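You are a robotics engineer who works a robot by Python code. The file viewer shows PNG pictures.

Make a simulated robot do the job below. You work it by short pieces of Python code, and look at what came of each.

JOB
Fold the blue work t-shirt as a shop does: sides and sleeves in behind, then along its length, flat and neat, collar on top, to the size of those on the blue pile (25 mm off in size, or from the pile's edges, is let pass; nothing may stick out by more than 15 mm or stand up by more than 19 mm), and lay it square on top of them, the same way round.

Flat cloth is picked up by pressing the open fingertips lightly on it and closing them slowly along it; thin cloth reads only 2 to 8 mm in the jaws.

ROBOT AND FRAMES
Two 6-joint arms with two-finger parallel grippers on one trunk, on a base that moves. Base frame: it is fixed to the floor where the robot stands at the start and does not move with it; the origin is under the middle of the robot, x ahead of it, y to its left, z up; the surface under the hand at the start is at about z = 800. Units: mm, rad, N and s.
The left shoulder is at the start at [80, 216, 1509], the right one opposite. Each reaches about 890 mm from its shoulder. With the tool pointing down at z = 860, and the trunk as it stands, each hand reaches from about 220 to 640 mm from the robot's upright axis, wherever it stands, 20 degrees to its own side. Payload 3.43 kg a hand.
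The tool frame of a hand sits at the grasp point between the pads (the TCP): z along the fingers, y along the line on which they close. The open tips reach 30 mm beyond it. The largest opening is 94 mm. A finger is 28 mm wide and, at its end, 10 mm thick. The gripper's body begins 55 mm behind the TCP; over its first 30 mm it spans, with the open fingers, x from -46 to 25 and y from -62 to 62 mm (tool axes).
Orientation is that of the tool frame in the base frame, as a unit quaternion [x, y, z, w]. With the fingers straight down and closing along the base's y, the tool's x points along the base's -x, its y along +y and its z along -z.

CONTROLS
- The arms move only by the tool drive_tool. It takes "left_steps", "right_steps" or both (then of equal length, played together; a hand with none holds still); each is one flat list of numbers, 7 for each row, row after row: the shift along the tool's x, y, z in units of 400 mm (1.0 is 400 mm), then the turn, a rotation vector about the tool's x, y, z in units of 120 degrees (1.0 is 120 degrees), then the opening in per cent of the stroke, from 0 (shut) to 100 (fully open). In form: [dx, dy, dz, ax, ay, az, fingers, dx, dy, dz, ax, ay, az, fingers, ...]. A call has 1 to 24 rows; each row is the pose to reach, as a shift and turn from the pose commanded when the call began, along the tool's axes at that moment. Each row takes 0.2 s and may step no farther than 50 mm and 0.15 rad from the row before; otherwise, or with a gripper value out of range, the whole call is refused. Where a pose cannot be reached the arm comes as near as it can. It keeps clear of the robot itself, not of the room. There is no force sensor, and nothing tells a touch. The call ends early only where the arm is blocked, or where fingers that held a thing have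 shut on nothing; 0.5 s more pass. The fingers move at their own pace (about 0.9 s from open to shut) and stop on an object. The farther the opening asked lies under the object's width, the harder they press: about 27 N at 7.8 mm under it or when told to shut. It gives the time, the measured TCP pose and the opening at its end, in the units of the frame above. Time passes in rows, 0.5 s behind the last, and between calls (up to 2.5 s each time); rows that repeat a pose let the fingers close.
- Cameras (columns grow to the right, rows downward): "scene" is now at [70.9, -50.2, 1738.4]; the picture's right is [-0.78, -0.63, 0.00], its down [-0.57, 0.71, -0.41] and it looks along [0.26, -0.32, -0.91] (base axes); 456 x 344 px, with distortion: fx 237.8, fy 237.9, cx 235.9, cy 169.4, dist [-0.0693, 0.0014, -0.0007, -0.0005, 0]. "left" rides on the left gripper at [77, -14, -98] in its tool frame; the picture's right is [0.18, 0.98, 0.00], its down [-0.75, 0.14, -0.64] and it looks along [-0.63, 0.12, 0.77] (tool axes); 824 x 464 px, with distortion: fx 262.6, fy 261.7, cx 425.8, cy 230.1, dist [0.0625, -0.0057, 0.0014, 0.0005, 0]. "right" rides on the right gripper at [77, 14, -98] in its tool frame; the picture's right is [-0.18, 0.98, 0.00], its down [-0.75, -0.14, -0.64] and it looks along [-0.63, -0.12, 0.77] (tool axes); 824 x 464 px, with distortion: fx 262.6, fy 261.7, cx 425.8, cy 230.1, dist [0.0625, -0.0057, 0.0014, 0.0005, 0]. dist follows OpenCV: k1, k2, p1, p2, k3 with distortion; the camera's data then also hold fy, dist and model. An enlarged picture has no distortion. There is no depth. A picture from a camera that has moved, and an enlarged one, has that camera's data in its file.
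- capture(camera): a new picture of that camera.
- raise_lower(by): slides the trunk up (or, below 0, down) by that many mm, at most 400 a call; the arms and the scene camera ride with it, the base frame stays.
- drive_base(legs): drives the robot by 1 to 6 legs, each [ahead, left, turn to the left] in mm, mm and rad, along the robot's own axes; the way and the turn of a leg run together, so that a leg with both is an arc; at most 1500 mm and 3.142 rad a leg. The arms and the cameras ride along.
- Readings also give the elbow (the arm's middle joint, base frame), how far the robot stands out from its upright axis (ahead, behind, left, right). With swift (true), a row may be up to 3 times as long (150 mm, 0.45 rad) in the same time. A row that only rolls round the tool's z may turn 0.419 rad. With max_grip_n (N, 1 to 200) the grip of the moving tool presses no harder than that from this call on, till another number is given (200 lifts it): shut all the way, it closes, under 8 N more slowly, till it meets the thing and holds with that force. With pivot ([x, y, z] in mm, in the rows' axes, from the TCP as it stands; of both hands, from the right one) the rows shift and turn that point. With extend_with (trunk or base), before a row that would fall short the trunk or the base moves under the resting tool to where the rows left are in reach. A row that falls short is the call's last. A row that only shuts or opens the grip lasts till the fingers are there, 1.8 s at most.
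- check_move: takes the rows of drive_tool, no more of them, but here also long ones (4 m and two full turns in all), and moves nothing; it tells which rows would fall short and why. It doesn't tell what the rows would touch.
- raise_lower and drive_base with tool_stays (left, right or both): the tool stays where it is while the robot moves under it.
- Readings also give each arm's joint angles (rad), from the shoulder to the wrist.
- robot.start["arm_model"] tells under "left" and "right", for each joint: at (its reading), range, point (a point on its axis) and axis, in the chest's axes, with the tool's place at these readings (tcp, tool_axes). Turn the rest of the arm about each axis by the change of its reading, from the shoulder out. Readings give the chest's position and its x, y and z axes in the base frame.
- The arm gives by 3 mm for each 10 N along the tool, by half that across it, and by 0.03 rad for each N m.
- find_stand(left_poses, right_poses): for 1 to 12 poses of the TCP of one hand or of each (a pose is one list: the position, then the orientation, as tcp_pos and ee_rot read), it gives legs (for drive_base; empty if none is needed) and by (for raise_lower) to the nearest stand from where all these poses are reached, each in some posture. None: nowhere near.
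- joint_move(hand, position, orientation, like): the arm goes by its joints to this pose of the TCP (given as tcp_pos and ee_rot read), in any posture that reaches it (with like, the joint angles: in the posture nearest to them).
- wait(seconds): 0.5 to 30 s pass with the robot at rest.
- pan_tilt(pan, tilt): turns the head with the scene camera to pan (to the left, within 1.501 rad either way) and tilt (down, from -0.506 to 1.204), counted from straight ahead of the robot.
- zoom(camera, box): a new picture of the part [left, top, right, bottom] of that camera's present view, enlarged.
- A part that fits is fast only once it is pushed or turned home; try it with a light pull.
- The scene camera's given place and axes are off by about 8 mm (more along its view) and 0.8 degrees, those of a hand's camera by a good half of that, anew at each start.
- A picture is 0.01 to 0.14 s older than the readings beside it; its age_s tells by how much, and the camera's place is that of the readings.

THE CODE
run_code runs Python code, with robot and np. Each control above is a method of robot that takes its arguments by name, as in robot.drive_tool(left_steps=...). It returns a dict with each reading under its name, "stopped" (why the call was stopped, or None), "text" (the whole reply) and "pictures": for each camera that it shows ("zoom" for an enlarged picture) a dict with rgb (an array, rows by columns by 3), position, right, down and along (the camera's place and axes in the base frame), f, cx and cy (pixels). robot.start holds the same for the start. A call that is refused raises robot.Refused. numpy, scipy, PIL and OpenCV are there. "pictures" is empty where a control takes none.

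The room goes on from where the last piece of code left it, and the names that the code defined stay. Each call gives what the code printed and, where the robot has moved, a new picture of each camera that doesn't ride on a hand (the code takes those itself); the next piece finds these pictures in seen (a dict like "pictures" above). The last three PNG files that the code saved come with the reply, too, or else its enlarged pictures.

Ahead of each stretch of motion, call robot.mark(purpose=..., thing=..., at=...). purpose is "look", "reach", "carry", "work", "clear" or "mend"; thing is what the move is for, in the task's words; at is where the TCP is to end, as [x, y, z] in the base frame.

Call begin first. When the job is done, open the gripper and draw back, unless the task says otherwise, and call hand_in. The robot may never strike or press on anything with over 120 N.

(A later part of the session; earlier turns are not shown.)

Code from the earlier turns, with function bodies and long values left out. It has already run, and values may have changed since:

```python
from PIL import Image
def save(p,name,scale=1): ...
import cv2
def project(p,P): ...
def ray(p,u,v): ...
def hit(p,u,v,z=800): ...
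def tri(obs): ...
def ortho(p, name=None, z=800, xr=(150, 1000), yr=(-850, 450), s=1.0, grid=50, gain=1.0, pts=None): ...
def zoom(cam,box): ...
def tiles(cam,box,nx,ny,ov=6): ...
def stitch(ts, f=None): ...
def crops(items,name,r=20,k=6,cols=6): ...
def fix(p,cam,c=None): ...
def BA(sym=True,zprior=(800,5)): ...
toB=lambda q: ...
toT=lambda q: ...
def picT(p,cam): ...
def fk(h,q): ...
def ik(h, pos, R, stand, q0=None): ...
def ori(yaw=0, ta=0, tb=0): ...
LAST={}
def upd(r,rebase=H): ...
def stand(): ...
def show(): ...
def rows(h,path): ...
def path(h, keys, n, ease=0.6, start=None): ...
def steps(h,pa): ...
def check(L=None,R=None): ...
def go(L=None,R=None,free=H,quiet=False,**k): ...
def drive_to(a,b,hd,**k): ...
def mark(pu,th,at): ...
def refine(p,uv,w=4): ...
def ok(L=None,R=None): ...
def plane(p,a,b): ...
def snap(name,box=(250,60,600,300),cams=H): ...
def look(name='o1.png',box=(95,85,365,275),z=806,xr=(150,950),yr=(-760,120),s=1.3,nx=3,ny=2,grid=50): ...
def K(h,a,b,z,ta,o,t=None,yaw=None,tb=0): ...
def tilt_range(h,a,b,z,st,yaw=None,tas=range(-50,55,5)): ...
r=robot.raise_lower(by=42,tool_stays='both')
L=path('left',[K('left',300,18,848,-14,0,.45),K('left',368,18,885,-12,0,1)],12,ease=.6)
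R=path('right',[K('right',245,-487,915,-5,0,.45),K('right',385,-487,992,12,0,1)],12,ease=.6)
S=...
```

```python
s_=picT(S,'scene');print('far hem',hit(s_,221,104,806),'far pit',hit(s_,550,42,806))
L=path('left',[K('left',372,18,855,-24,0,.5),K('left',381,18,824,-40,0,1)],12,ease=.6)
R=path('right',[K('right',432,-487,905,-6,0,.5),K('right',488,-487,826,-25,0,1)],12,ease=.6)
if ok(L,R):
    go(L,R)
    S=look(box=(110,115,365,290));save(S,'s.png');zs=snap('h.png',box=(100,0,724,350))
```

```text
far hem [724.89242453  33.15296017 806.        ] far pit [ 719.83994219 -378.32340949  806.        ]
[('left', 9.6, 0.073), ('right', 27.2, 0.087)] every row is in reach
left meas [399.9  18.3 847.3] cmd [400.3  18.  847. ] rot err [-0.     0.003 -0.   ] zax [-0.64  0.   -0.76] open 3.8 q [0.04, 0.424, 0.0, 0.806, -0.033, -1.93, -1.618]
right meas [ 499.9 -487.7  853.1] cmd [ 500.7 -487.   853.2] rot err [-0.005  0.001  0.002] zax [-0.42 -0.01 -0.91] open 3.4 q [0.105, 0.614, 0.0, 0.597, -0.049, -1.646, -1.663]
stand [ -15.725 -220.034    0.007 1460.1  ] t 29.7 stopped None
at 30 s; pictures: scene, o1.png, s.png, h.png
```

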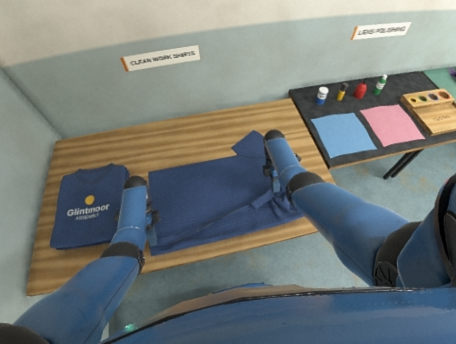

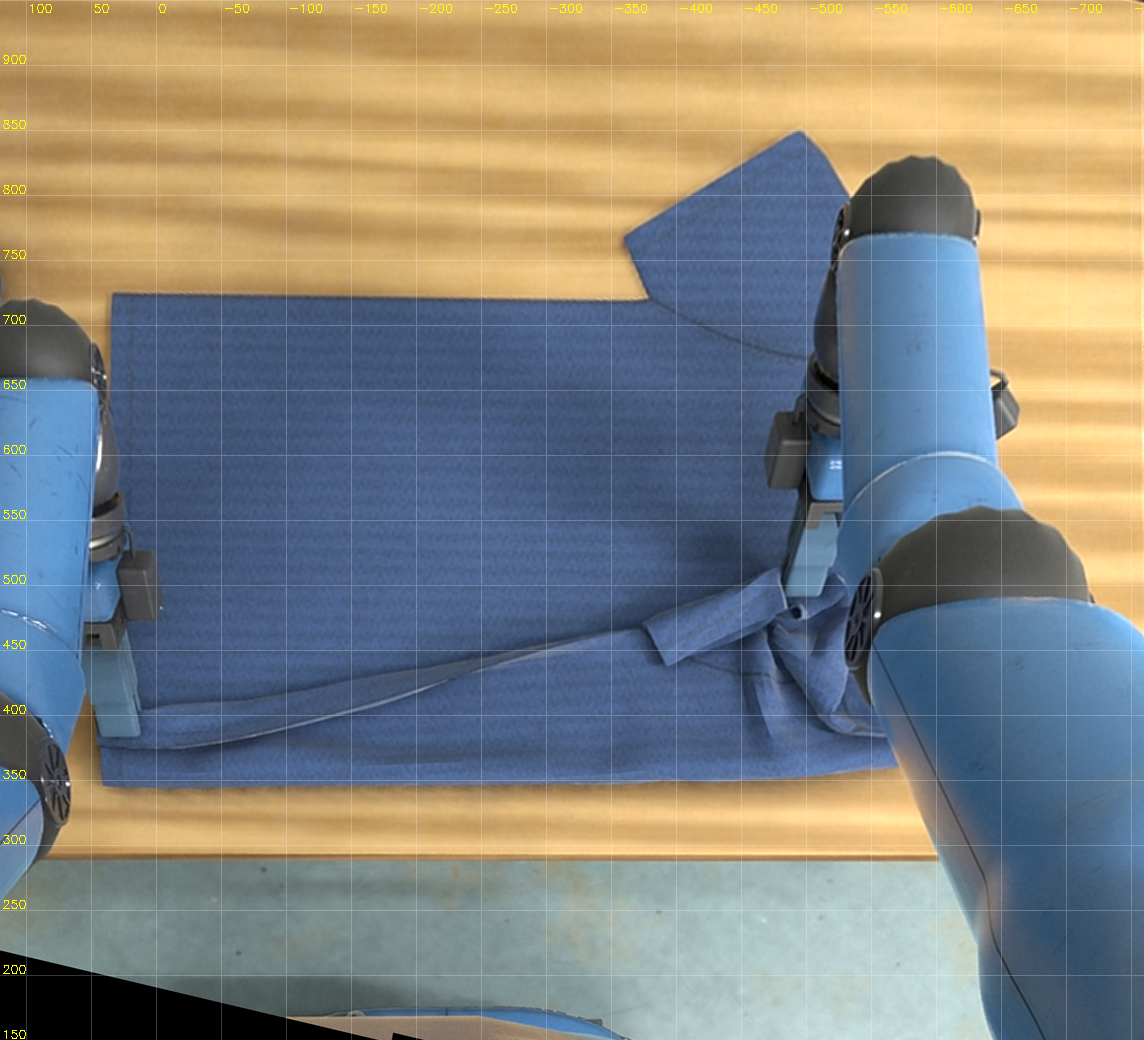

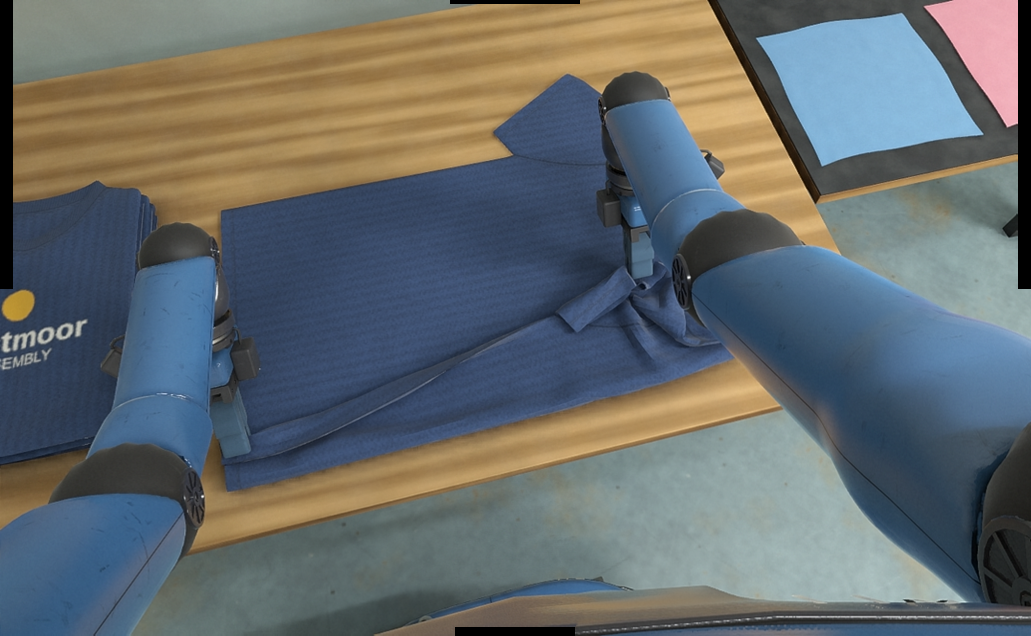

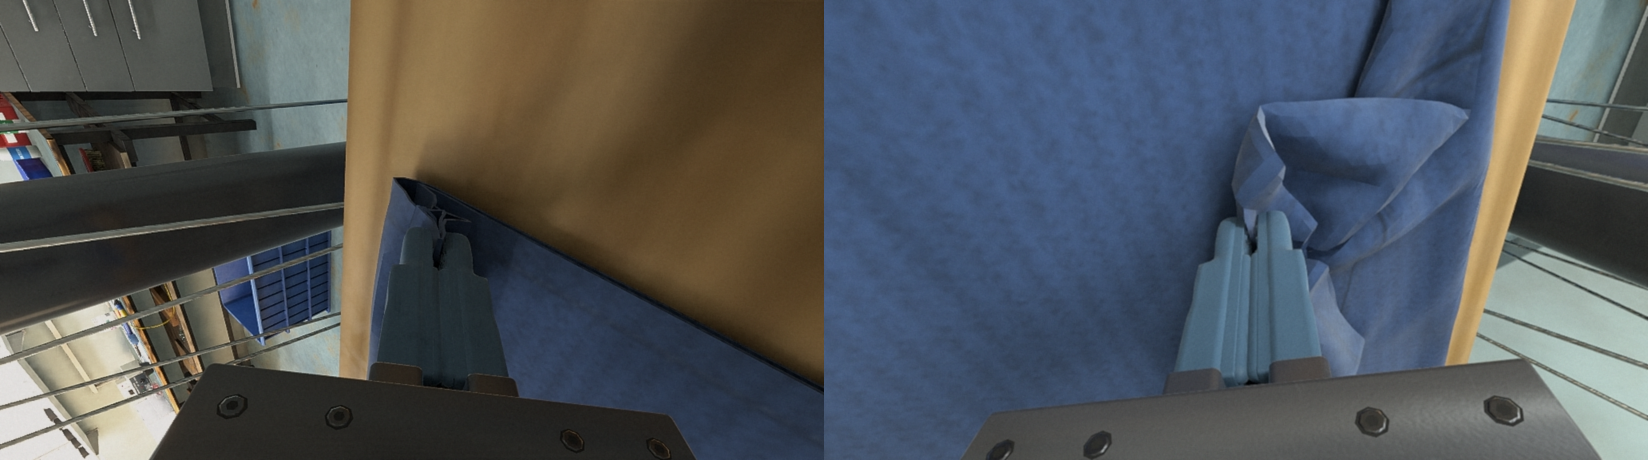

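```python
a=zoom('scene',(225,165,305,235));b=zoom('scene',(135,195,215,262))
Image.fromarray(np.hstack([cv2.resize(np.clip(z['rgb']*1.3,0,255).astype(np.uint8),None,fx=1.8,fy=1.8,interpolation=cv2.INTER_CUBIC) for z in (b,a)])).save('s.png')
a=zoom('left',(340,100,540,220));b=zoom('right',(380,0,700,230))
Image.fromarray(np.hstack([np.clip(a['rgb']*2.,0,255).astype(np.uint8),b['rgb']])).save('h.png')
```

```text
at 30 s; pictures: s.png, h.png
```

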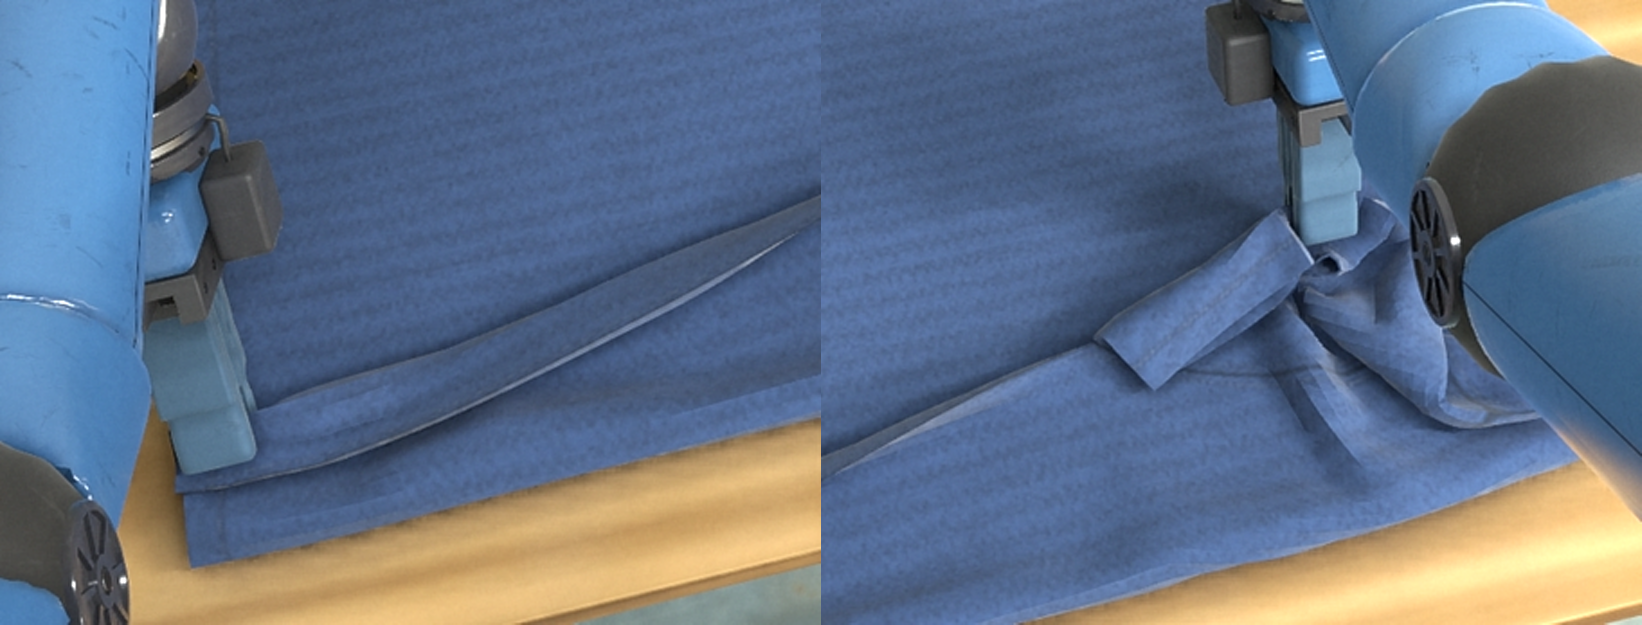

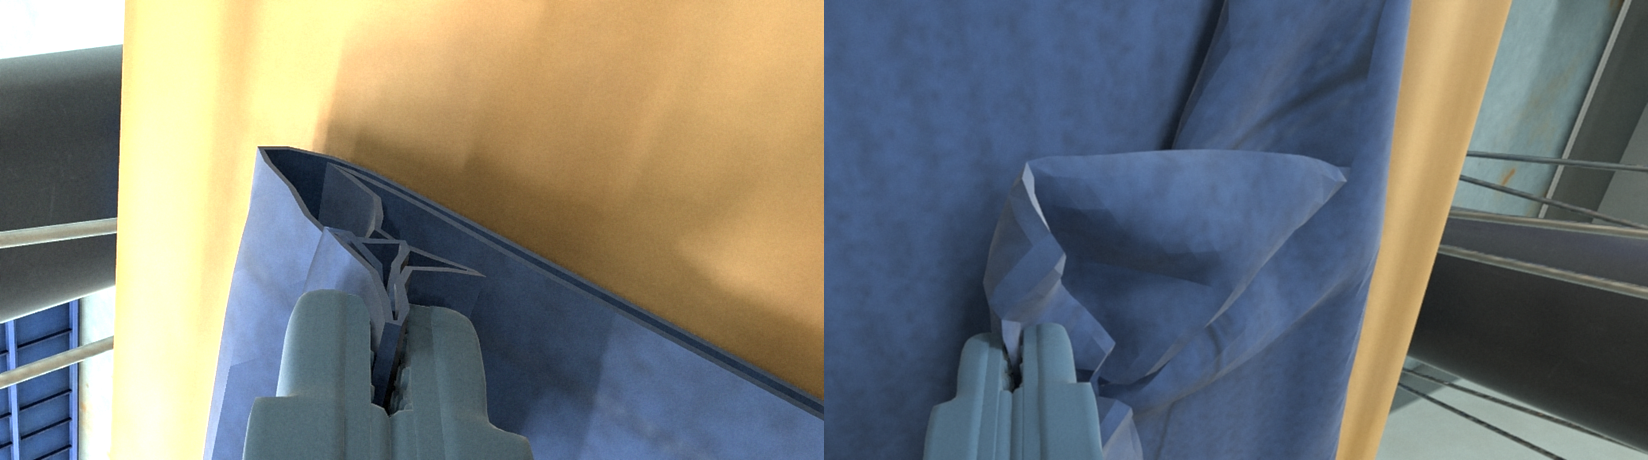

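```python
mark('mend','blue work t-shirt: lay the near side again on the fold line',(330,-487,990))
L=path('left',[K('left',366,18,845,-30,0,.35),K('left',346,18,860,-20,0,.72),K('left',329,18,848,-18,0,1)],16,ease=.5)
R=path('right',[K('right',425,-487,920,-4,0,.35),K('right',353,-487,989,11,0,.72),K('right',322,-487,960,6,0,1)],16,ease=.5)
if ok(L,R):
    go(L,R)
    S=look(box=(110,115,365,290));save(S,'s.png');zs=snap('h.png',box=(100,0,724,350))
```

```text
[('left', 8.4, 0.044), ('right', 32.0, 0.084)] every row is in reach
left meas [338.3  18.1 876.5] cmd [338.3  18.  876.5] rot err [ 0.003 -0.002  0.001] zax [-0.31  0.   -0.95] open 3.8 q [0.056, -0.047, 0.0, 1.656, -0.024, -1.922, -1.637]
right meas [ 319.3 -486.4  989.9] cmd [ 318.9 -487.   989.8] rot err [-0.002  0.001 -0.004] zax [ 0.1  -0.   -0.99] open 3.4 q [0.222, -0.291, 0.0, 2.269, 0.019, -1.876, -1.775]
stand [ -15.232 -219.956    0.007 1460.1  ] t 33.5 stopped None
at 34 s; pictures: scene, o1.png, s.png, h.png
```

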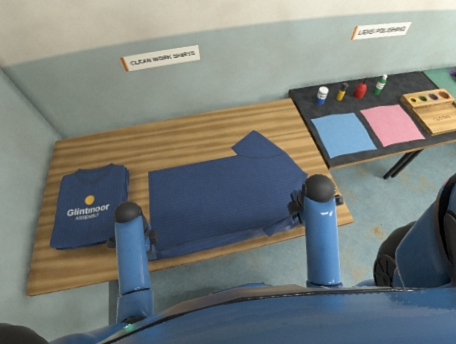

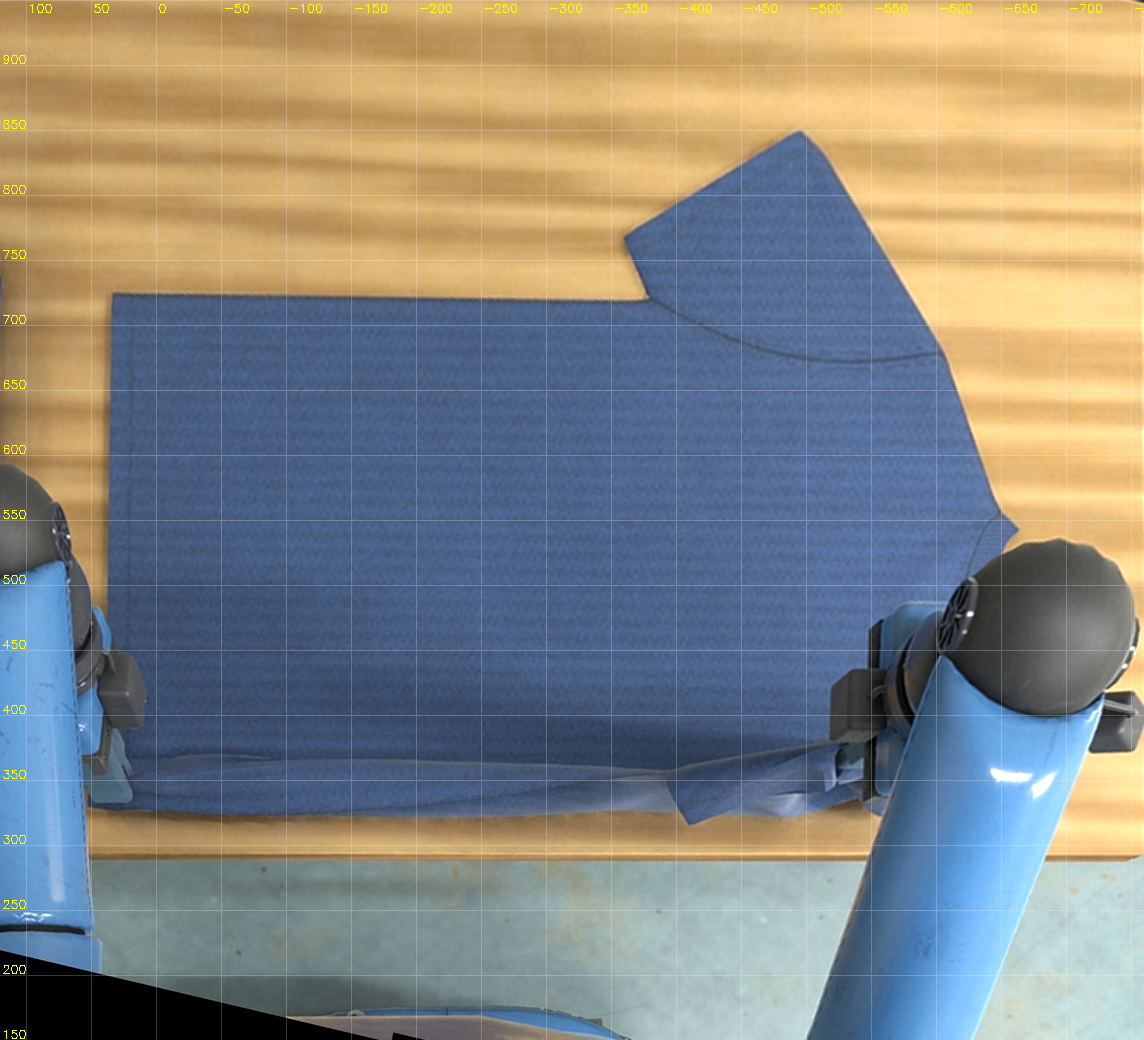

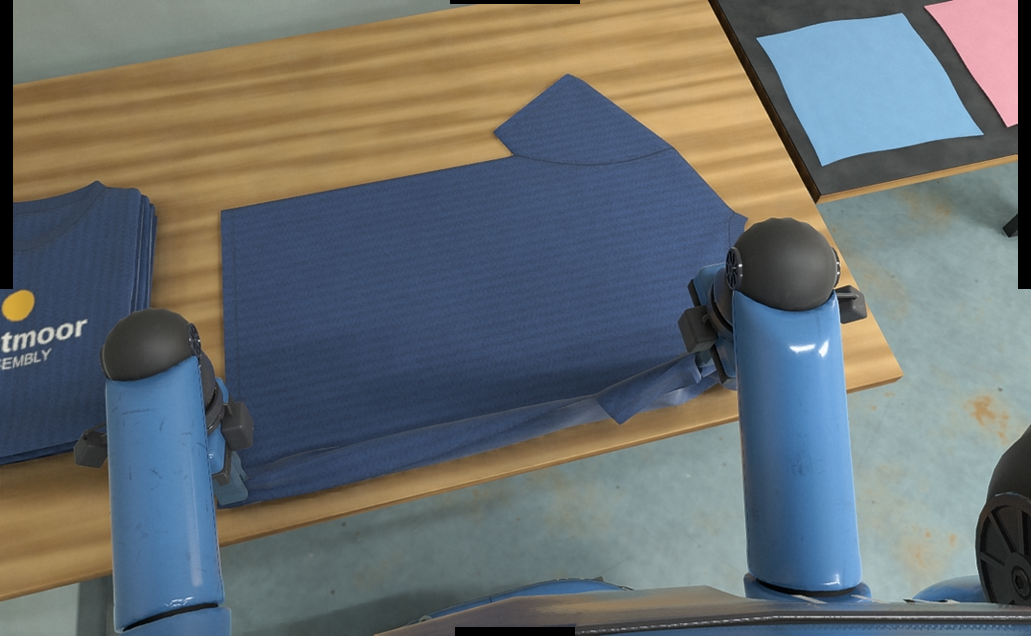

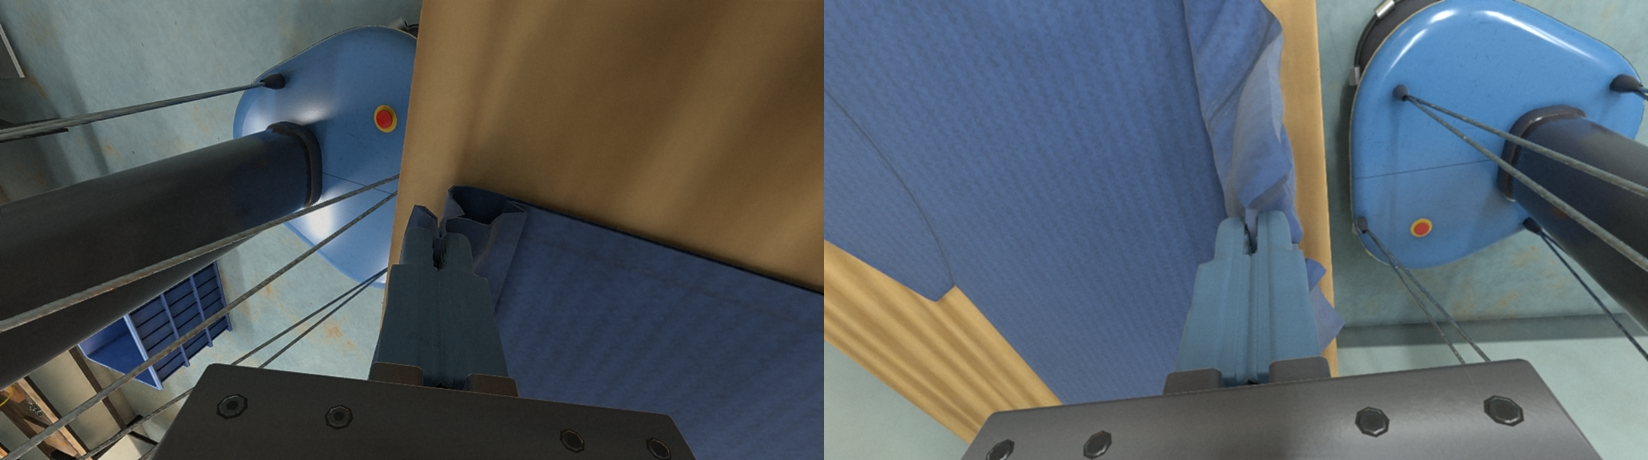

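```python
mark('work','blue work t-shirt: fold the near side and sleeve in',(400,18,847))
L=path('left',[K('left',356,18,843,-27,0,.5),K('left',383,18,822,-40,0,1)],14,ease=.6)
R=path('right',[K('right',405,-487,905,-8,0,.5),K('right',490,-487,824,-25,0,1)],14,ease=.6)
if ok(L,R):
    go(L,R)
    S=look(box=(110,115,365,290));save(S,'s.png');zs=snap('h.png',box=(100,0,724,350))
```

```text
[('left', 8.2, 0.051), ('right', 26.2, 0.067)] every row is in reach
left meas [401.9  18.2 845.2] cmd [402.3  18.  845. ] rot err [-0.     0.001  0.003] zax [-0.64 -0.   -0.77] open 3.8 q [0.04, 0.435, 0.0, 0.782, -0.031, -1.915, -1.616]
right meas [ 502.8 -486.1  851.3] cmd [ 502.7 -487.   851.2] rot err [ 0.004 -0.004  0.003] zax [-0.42  0.   -0.91] open 3.4 q [0.105, 0.634, 0.0, 0.553, -0.038, -1.62, -1.667]
stand [ -15.429 -219.987    0.007 1460.1  ] t 37.4 stopped None
at 38 s; pictures: scene, o1.png, s.png, h.png
```

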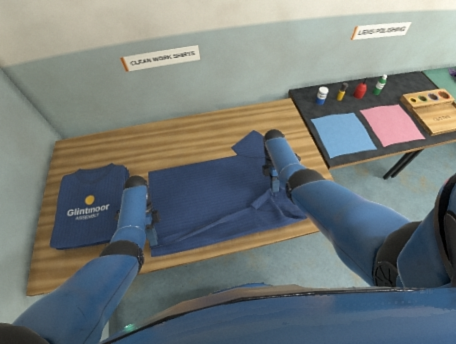

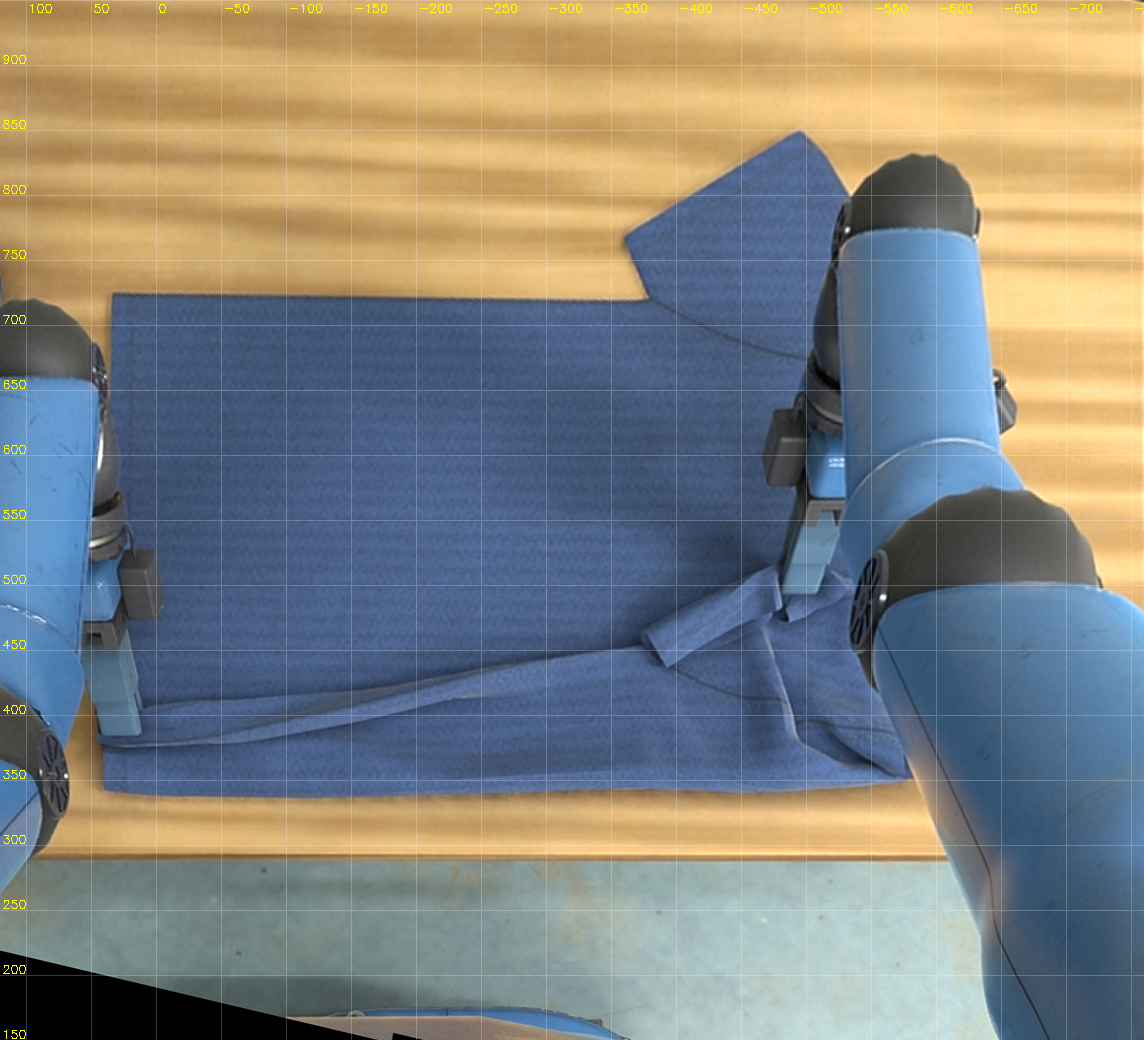

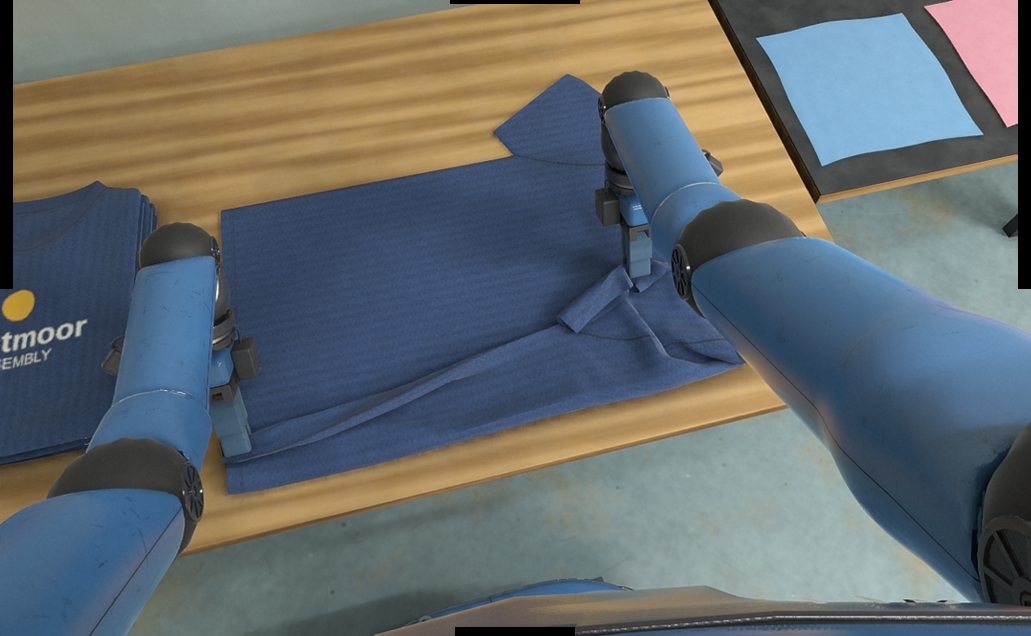

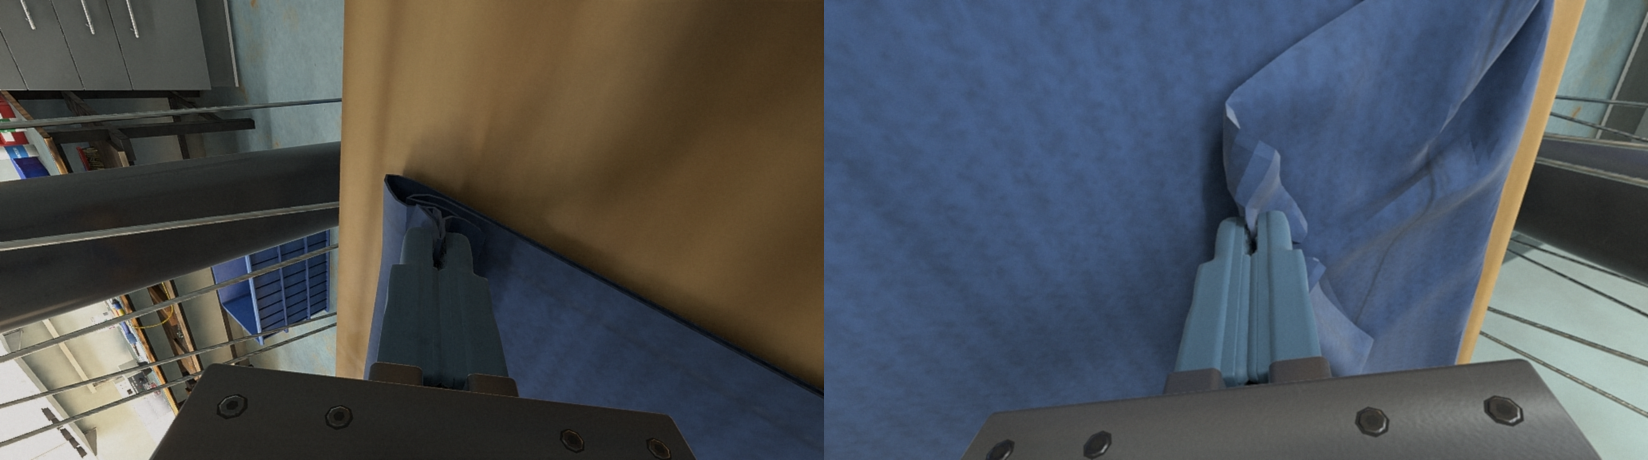

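```python
RE=stitch(tiles('right',[0,0,824,330],3,2),f=450);save(RE,'ra.png')
ortho(picT(RE,'right'),'o2.png',z=808,xr=(280,620),yr=(-720,-300),s=2.5,grid=20)
```

```text
at 38 s; pictures: ra.png, o2.png
```

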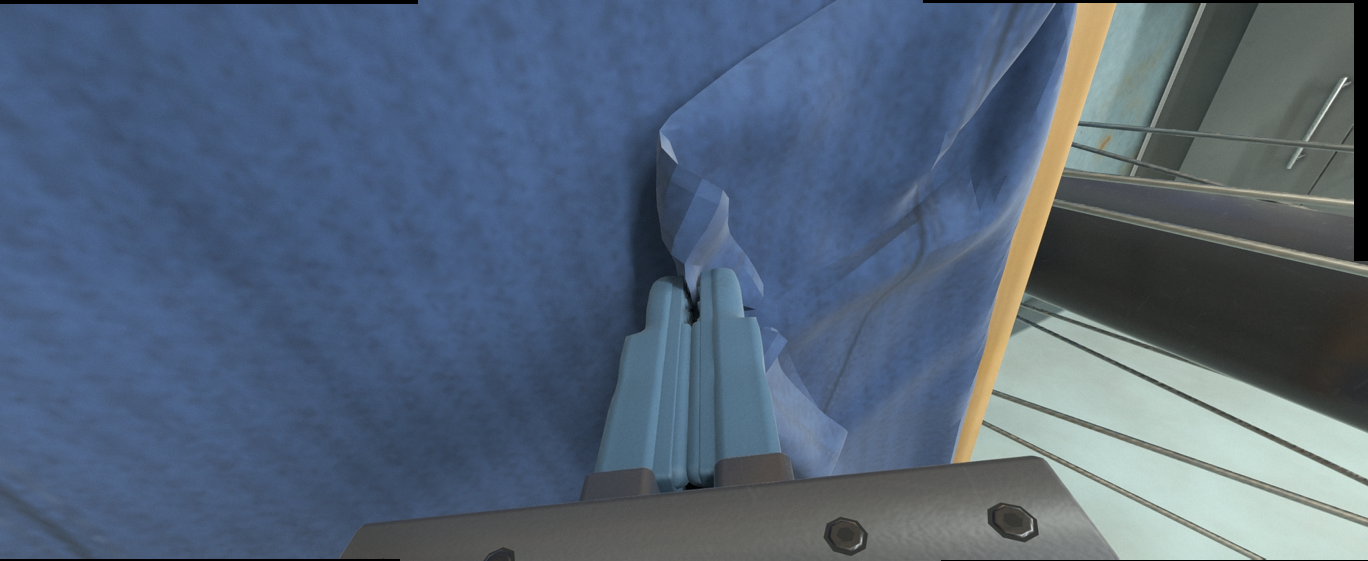

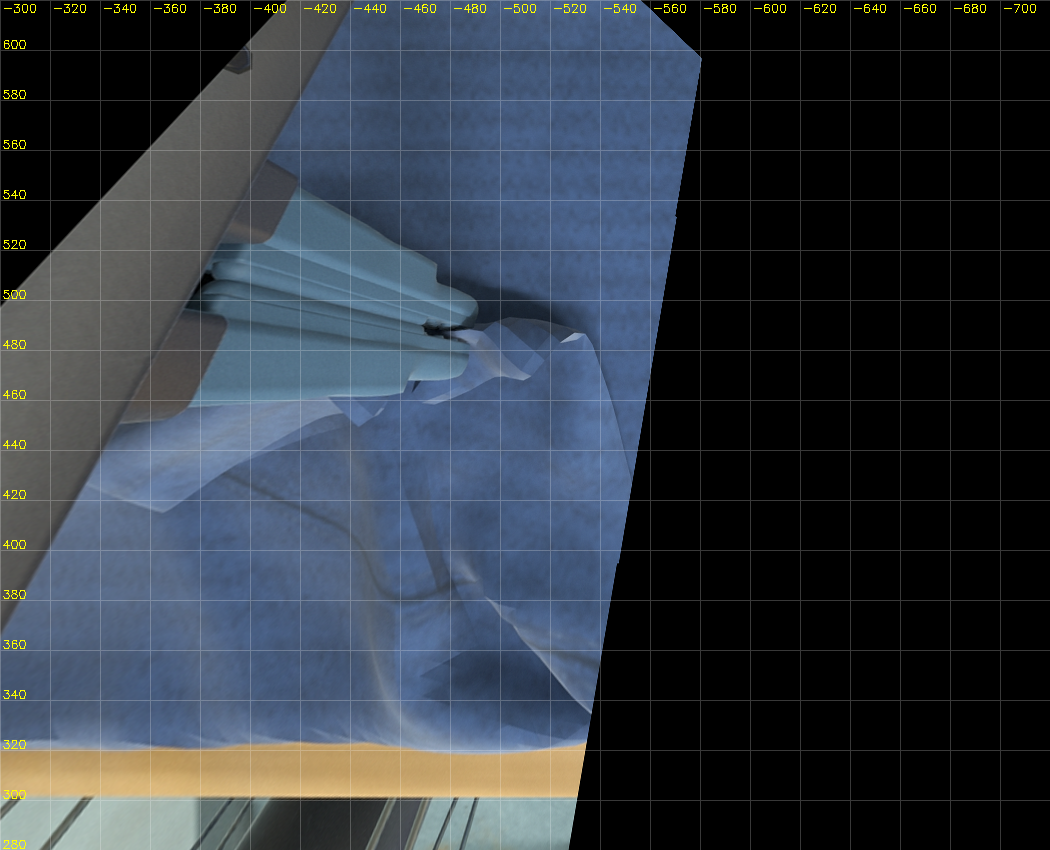

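```python
mark('clear','blue work t-shirt: near side',(450,-580,950))
L=path('left',[K('left',383,18,827,-40,14,.12),K('left',388,18,836,-38,36,.3),K('left',430,18,868,-20,46,.65),K('left',470,18,900,0,46,1)],14,ease=.3)
R=path('right',[K('right',489,-487,828,-25,14,.12),K('right',491,-487,836,-22,36,.3),K('right',490,-510,875,-10,46,.62),K('right',450,-575,915,0,46,1)],14,ease=.3)
if ok(L,R):
    go(L,R)
    S=look(box=(110,115,365,290))
    RE=stitch(tiles('right',[0,0,824,330],3,2),f=450);LE=stitch(tiles('left',[0,0,824,330],3,2),f=450)
    save(RE,'ra.png');save(LE,'la.png')
```

```text
[('left', 15.0, 0.083), ('right', 16.8, 0.06)] every row is in reach
left meas [470.1  17.3 930.5] cmd [470.  18. 930.] rot err [-0.003 -0.    -0.005] zax [ 0. -0. -1.] open 44.5 q [0.045, 0.147, 0.0, 1.63, 0.002, -1.777, -1.627]
right meas [ 449.8 -575.1  945.3] cmd [ 450. -575.  945.] rot err [-0.002  0.004  0.001] zax [-0. -0. -1.] open 45.1 q [0.354, 0.155, 0.0, 1.665, -0.003, -1.824, -1.922]
stand [ -15.512 -220.101    0.007 1460.1  ] t 40.8 stopped None
at 41 s; pictures: scene, o1.png, ra.png, la.png
```

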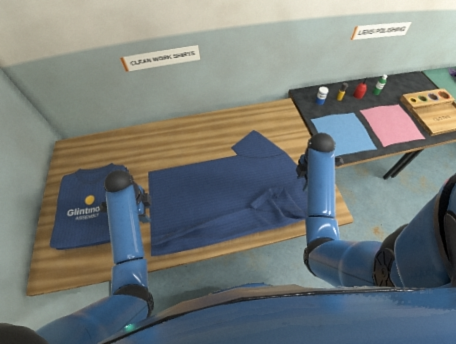

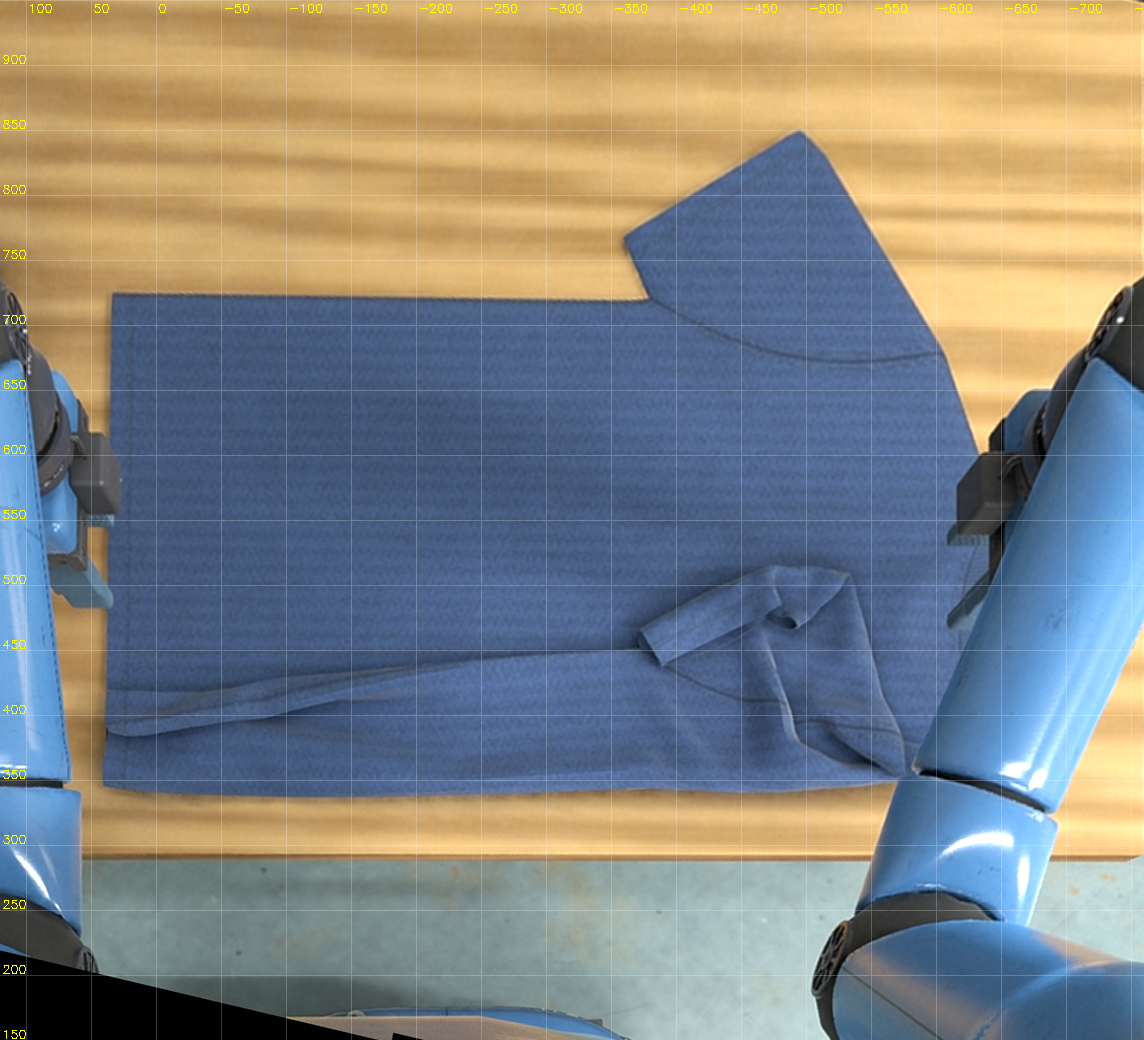

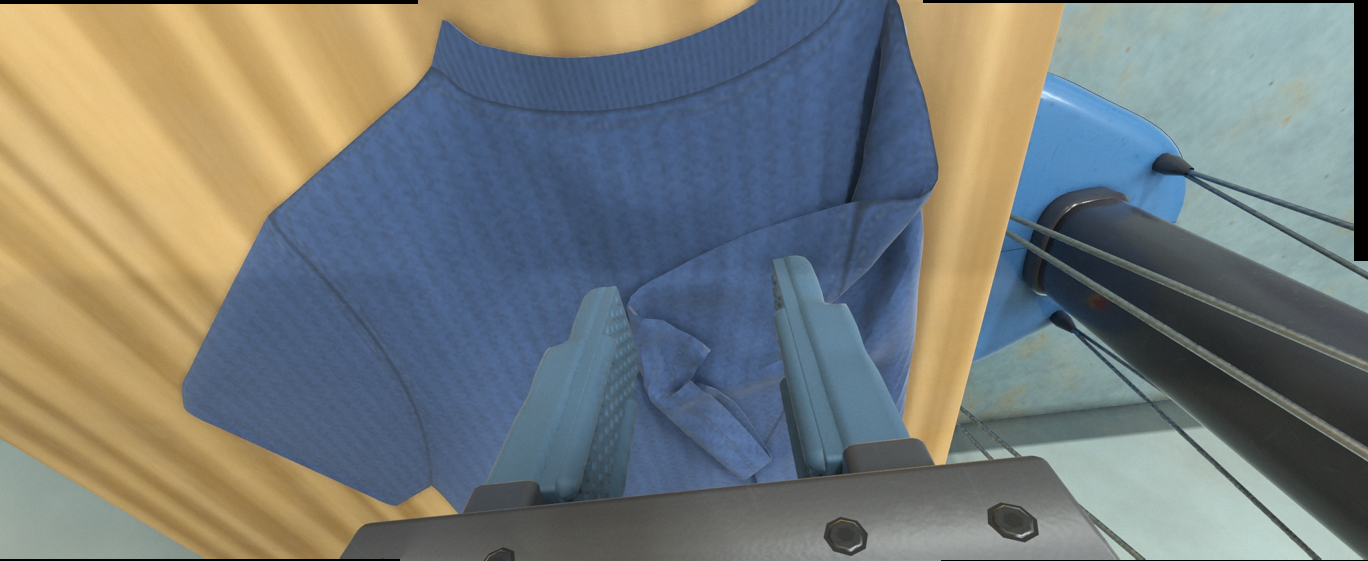

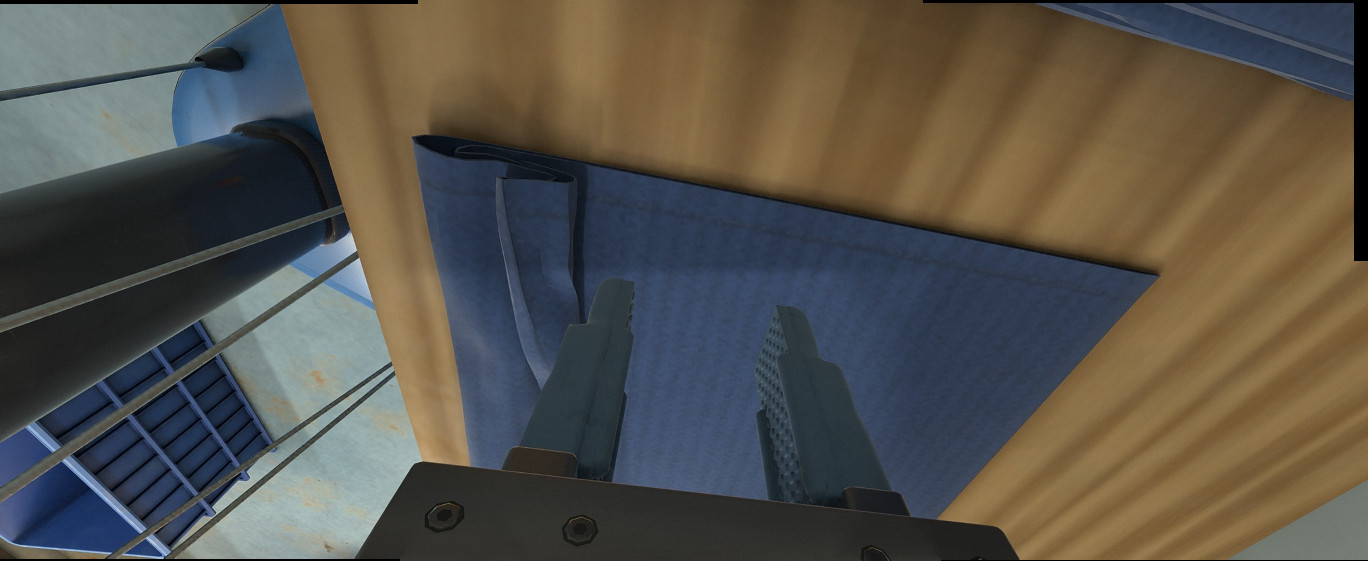

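```python
ortho(picT(RE,'right'),'o2.png',z=808,xr=(280,620),yr=(-720,-300),s=2.5,grid=20)
ortho(picT(LE,'left'),'o3.png',z=808,xr=(300,520),yr=(-120,80),s=4,grid=20,gain=1.8)
Z=stitch(tiles('scene',(235,175,320,240),2,1));Z['rgb']=np.clip(Z['rgb']*1.3,0,255).astype(np.uint8);save(Z,'s.png',1.6)
print(Z['rgb'].shape)
```

```text
(347, 644, 3)
at 41 s; pictures: o2.png, o3.png, s.png
```

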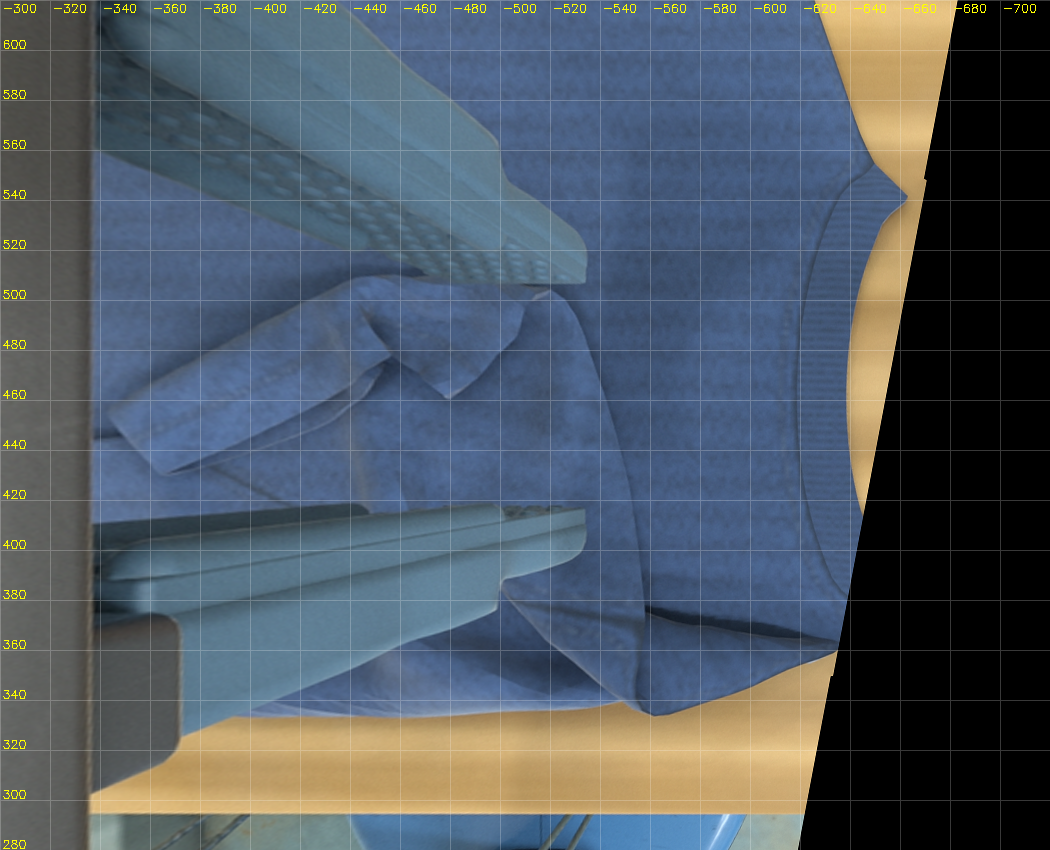

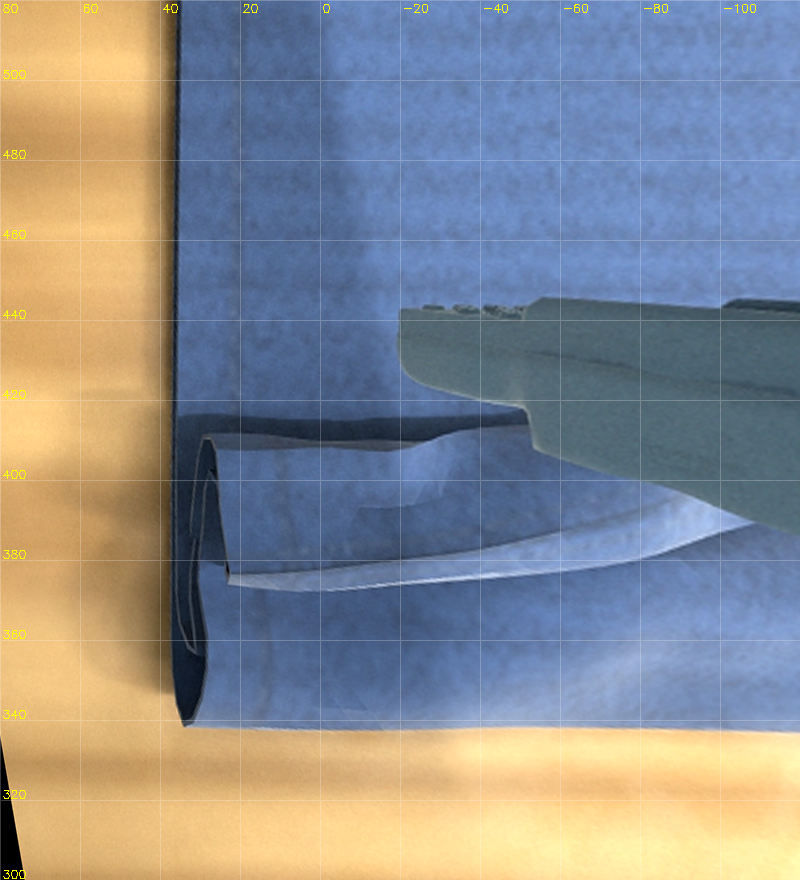

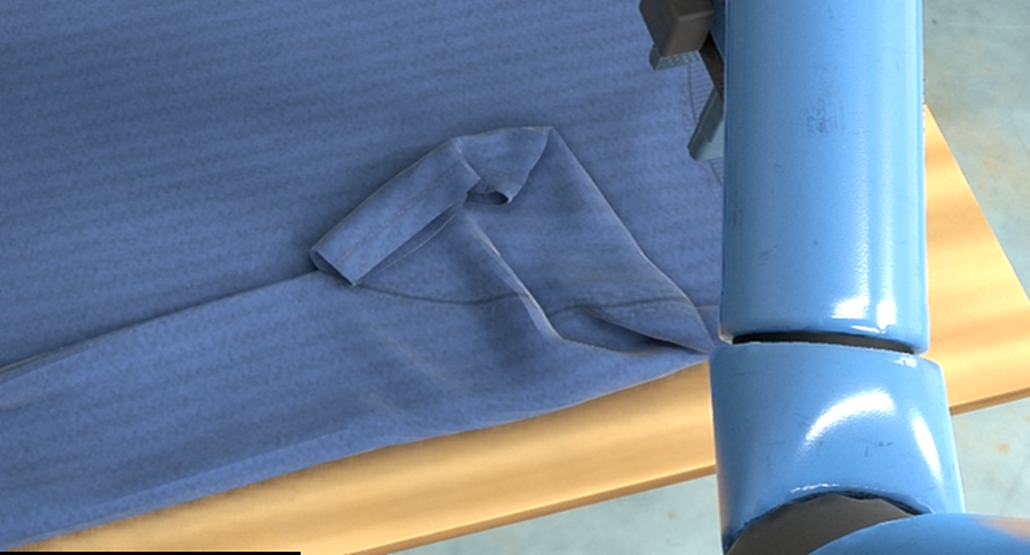

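```python
mark('mend','blue work t-shirt: take the turned-back hem corner and sleeve tip by their ends',(375,18,850))
L=path('left',[K('left',384,18,846,35,32)],10,ease=.6)
R=path('right',[K('right',458,-505,862,25,36,.65),K('right',464,-487,845,35,32,1)],10,ease=.6)
if ok(L,R):
    go(L,R)
    LF=stitch(tiles('left',[260,60,600,260],2,1));RF=stitch(tiles('right',[260,60,600,260],2,1))
    for p in (LF,RF): print(p['rgb'].shape,p['f'])
    q=dict(LF);q['rgb']=np.clip(LF['rgb']*1.8,0,255).astype(np.uint8);save(q,'la.png');save(RF,'ra.png')
```

```text
[('left', 18.7, 0.095), ('right', 19.7, 0.106)] every row is in reach
left meas [367.1  18.4 870. ] cmd [366.8  18.  870.6] rot err [0.001 0.003 0.002] zax [ 0.57  0.   -0.82] open 33.6 q [0.108, -0.443, 0.0, 1.881, 0.086, -0.836, -1.721]
right meas [ 446.9 -486.9  869.5] cmd [ 446.8 -487.   869.6] rot err [-0.001  0.     0.   ] zax [ 0.57 -0.   -0.82] open 31.3 q [0.201, -0.229, 0.0, 1.723, 0.14, -0.895, -1.817]
stand [ -15.117 -220.039    0.007 1460.1  ] t 43.3 stopped None
(460, 1188, 3) 578.7
(460, 1188, 3) 578.7
at 43 s; pictures: scene, la.png, ra.png
```

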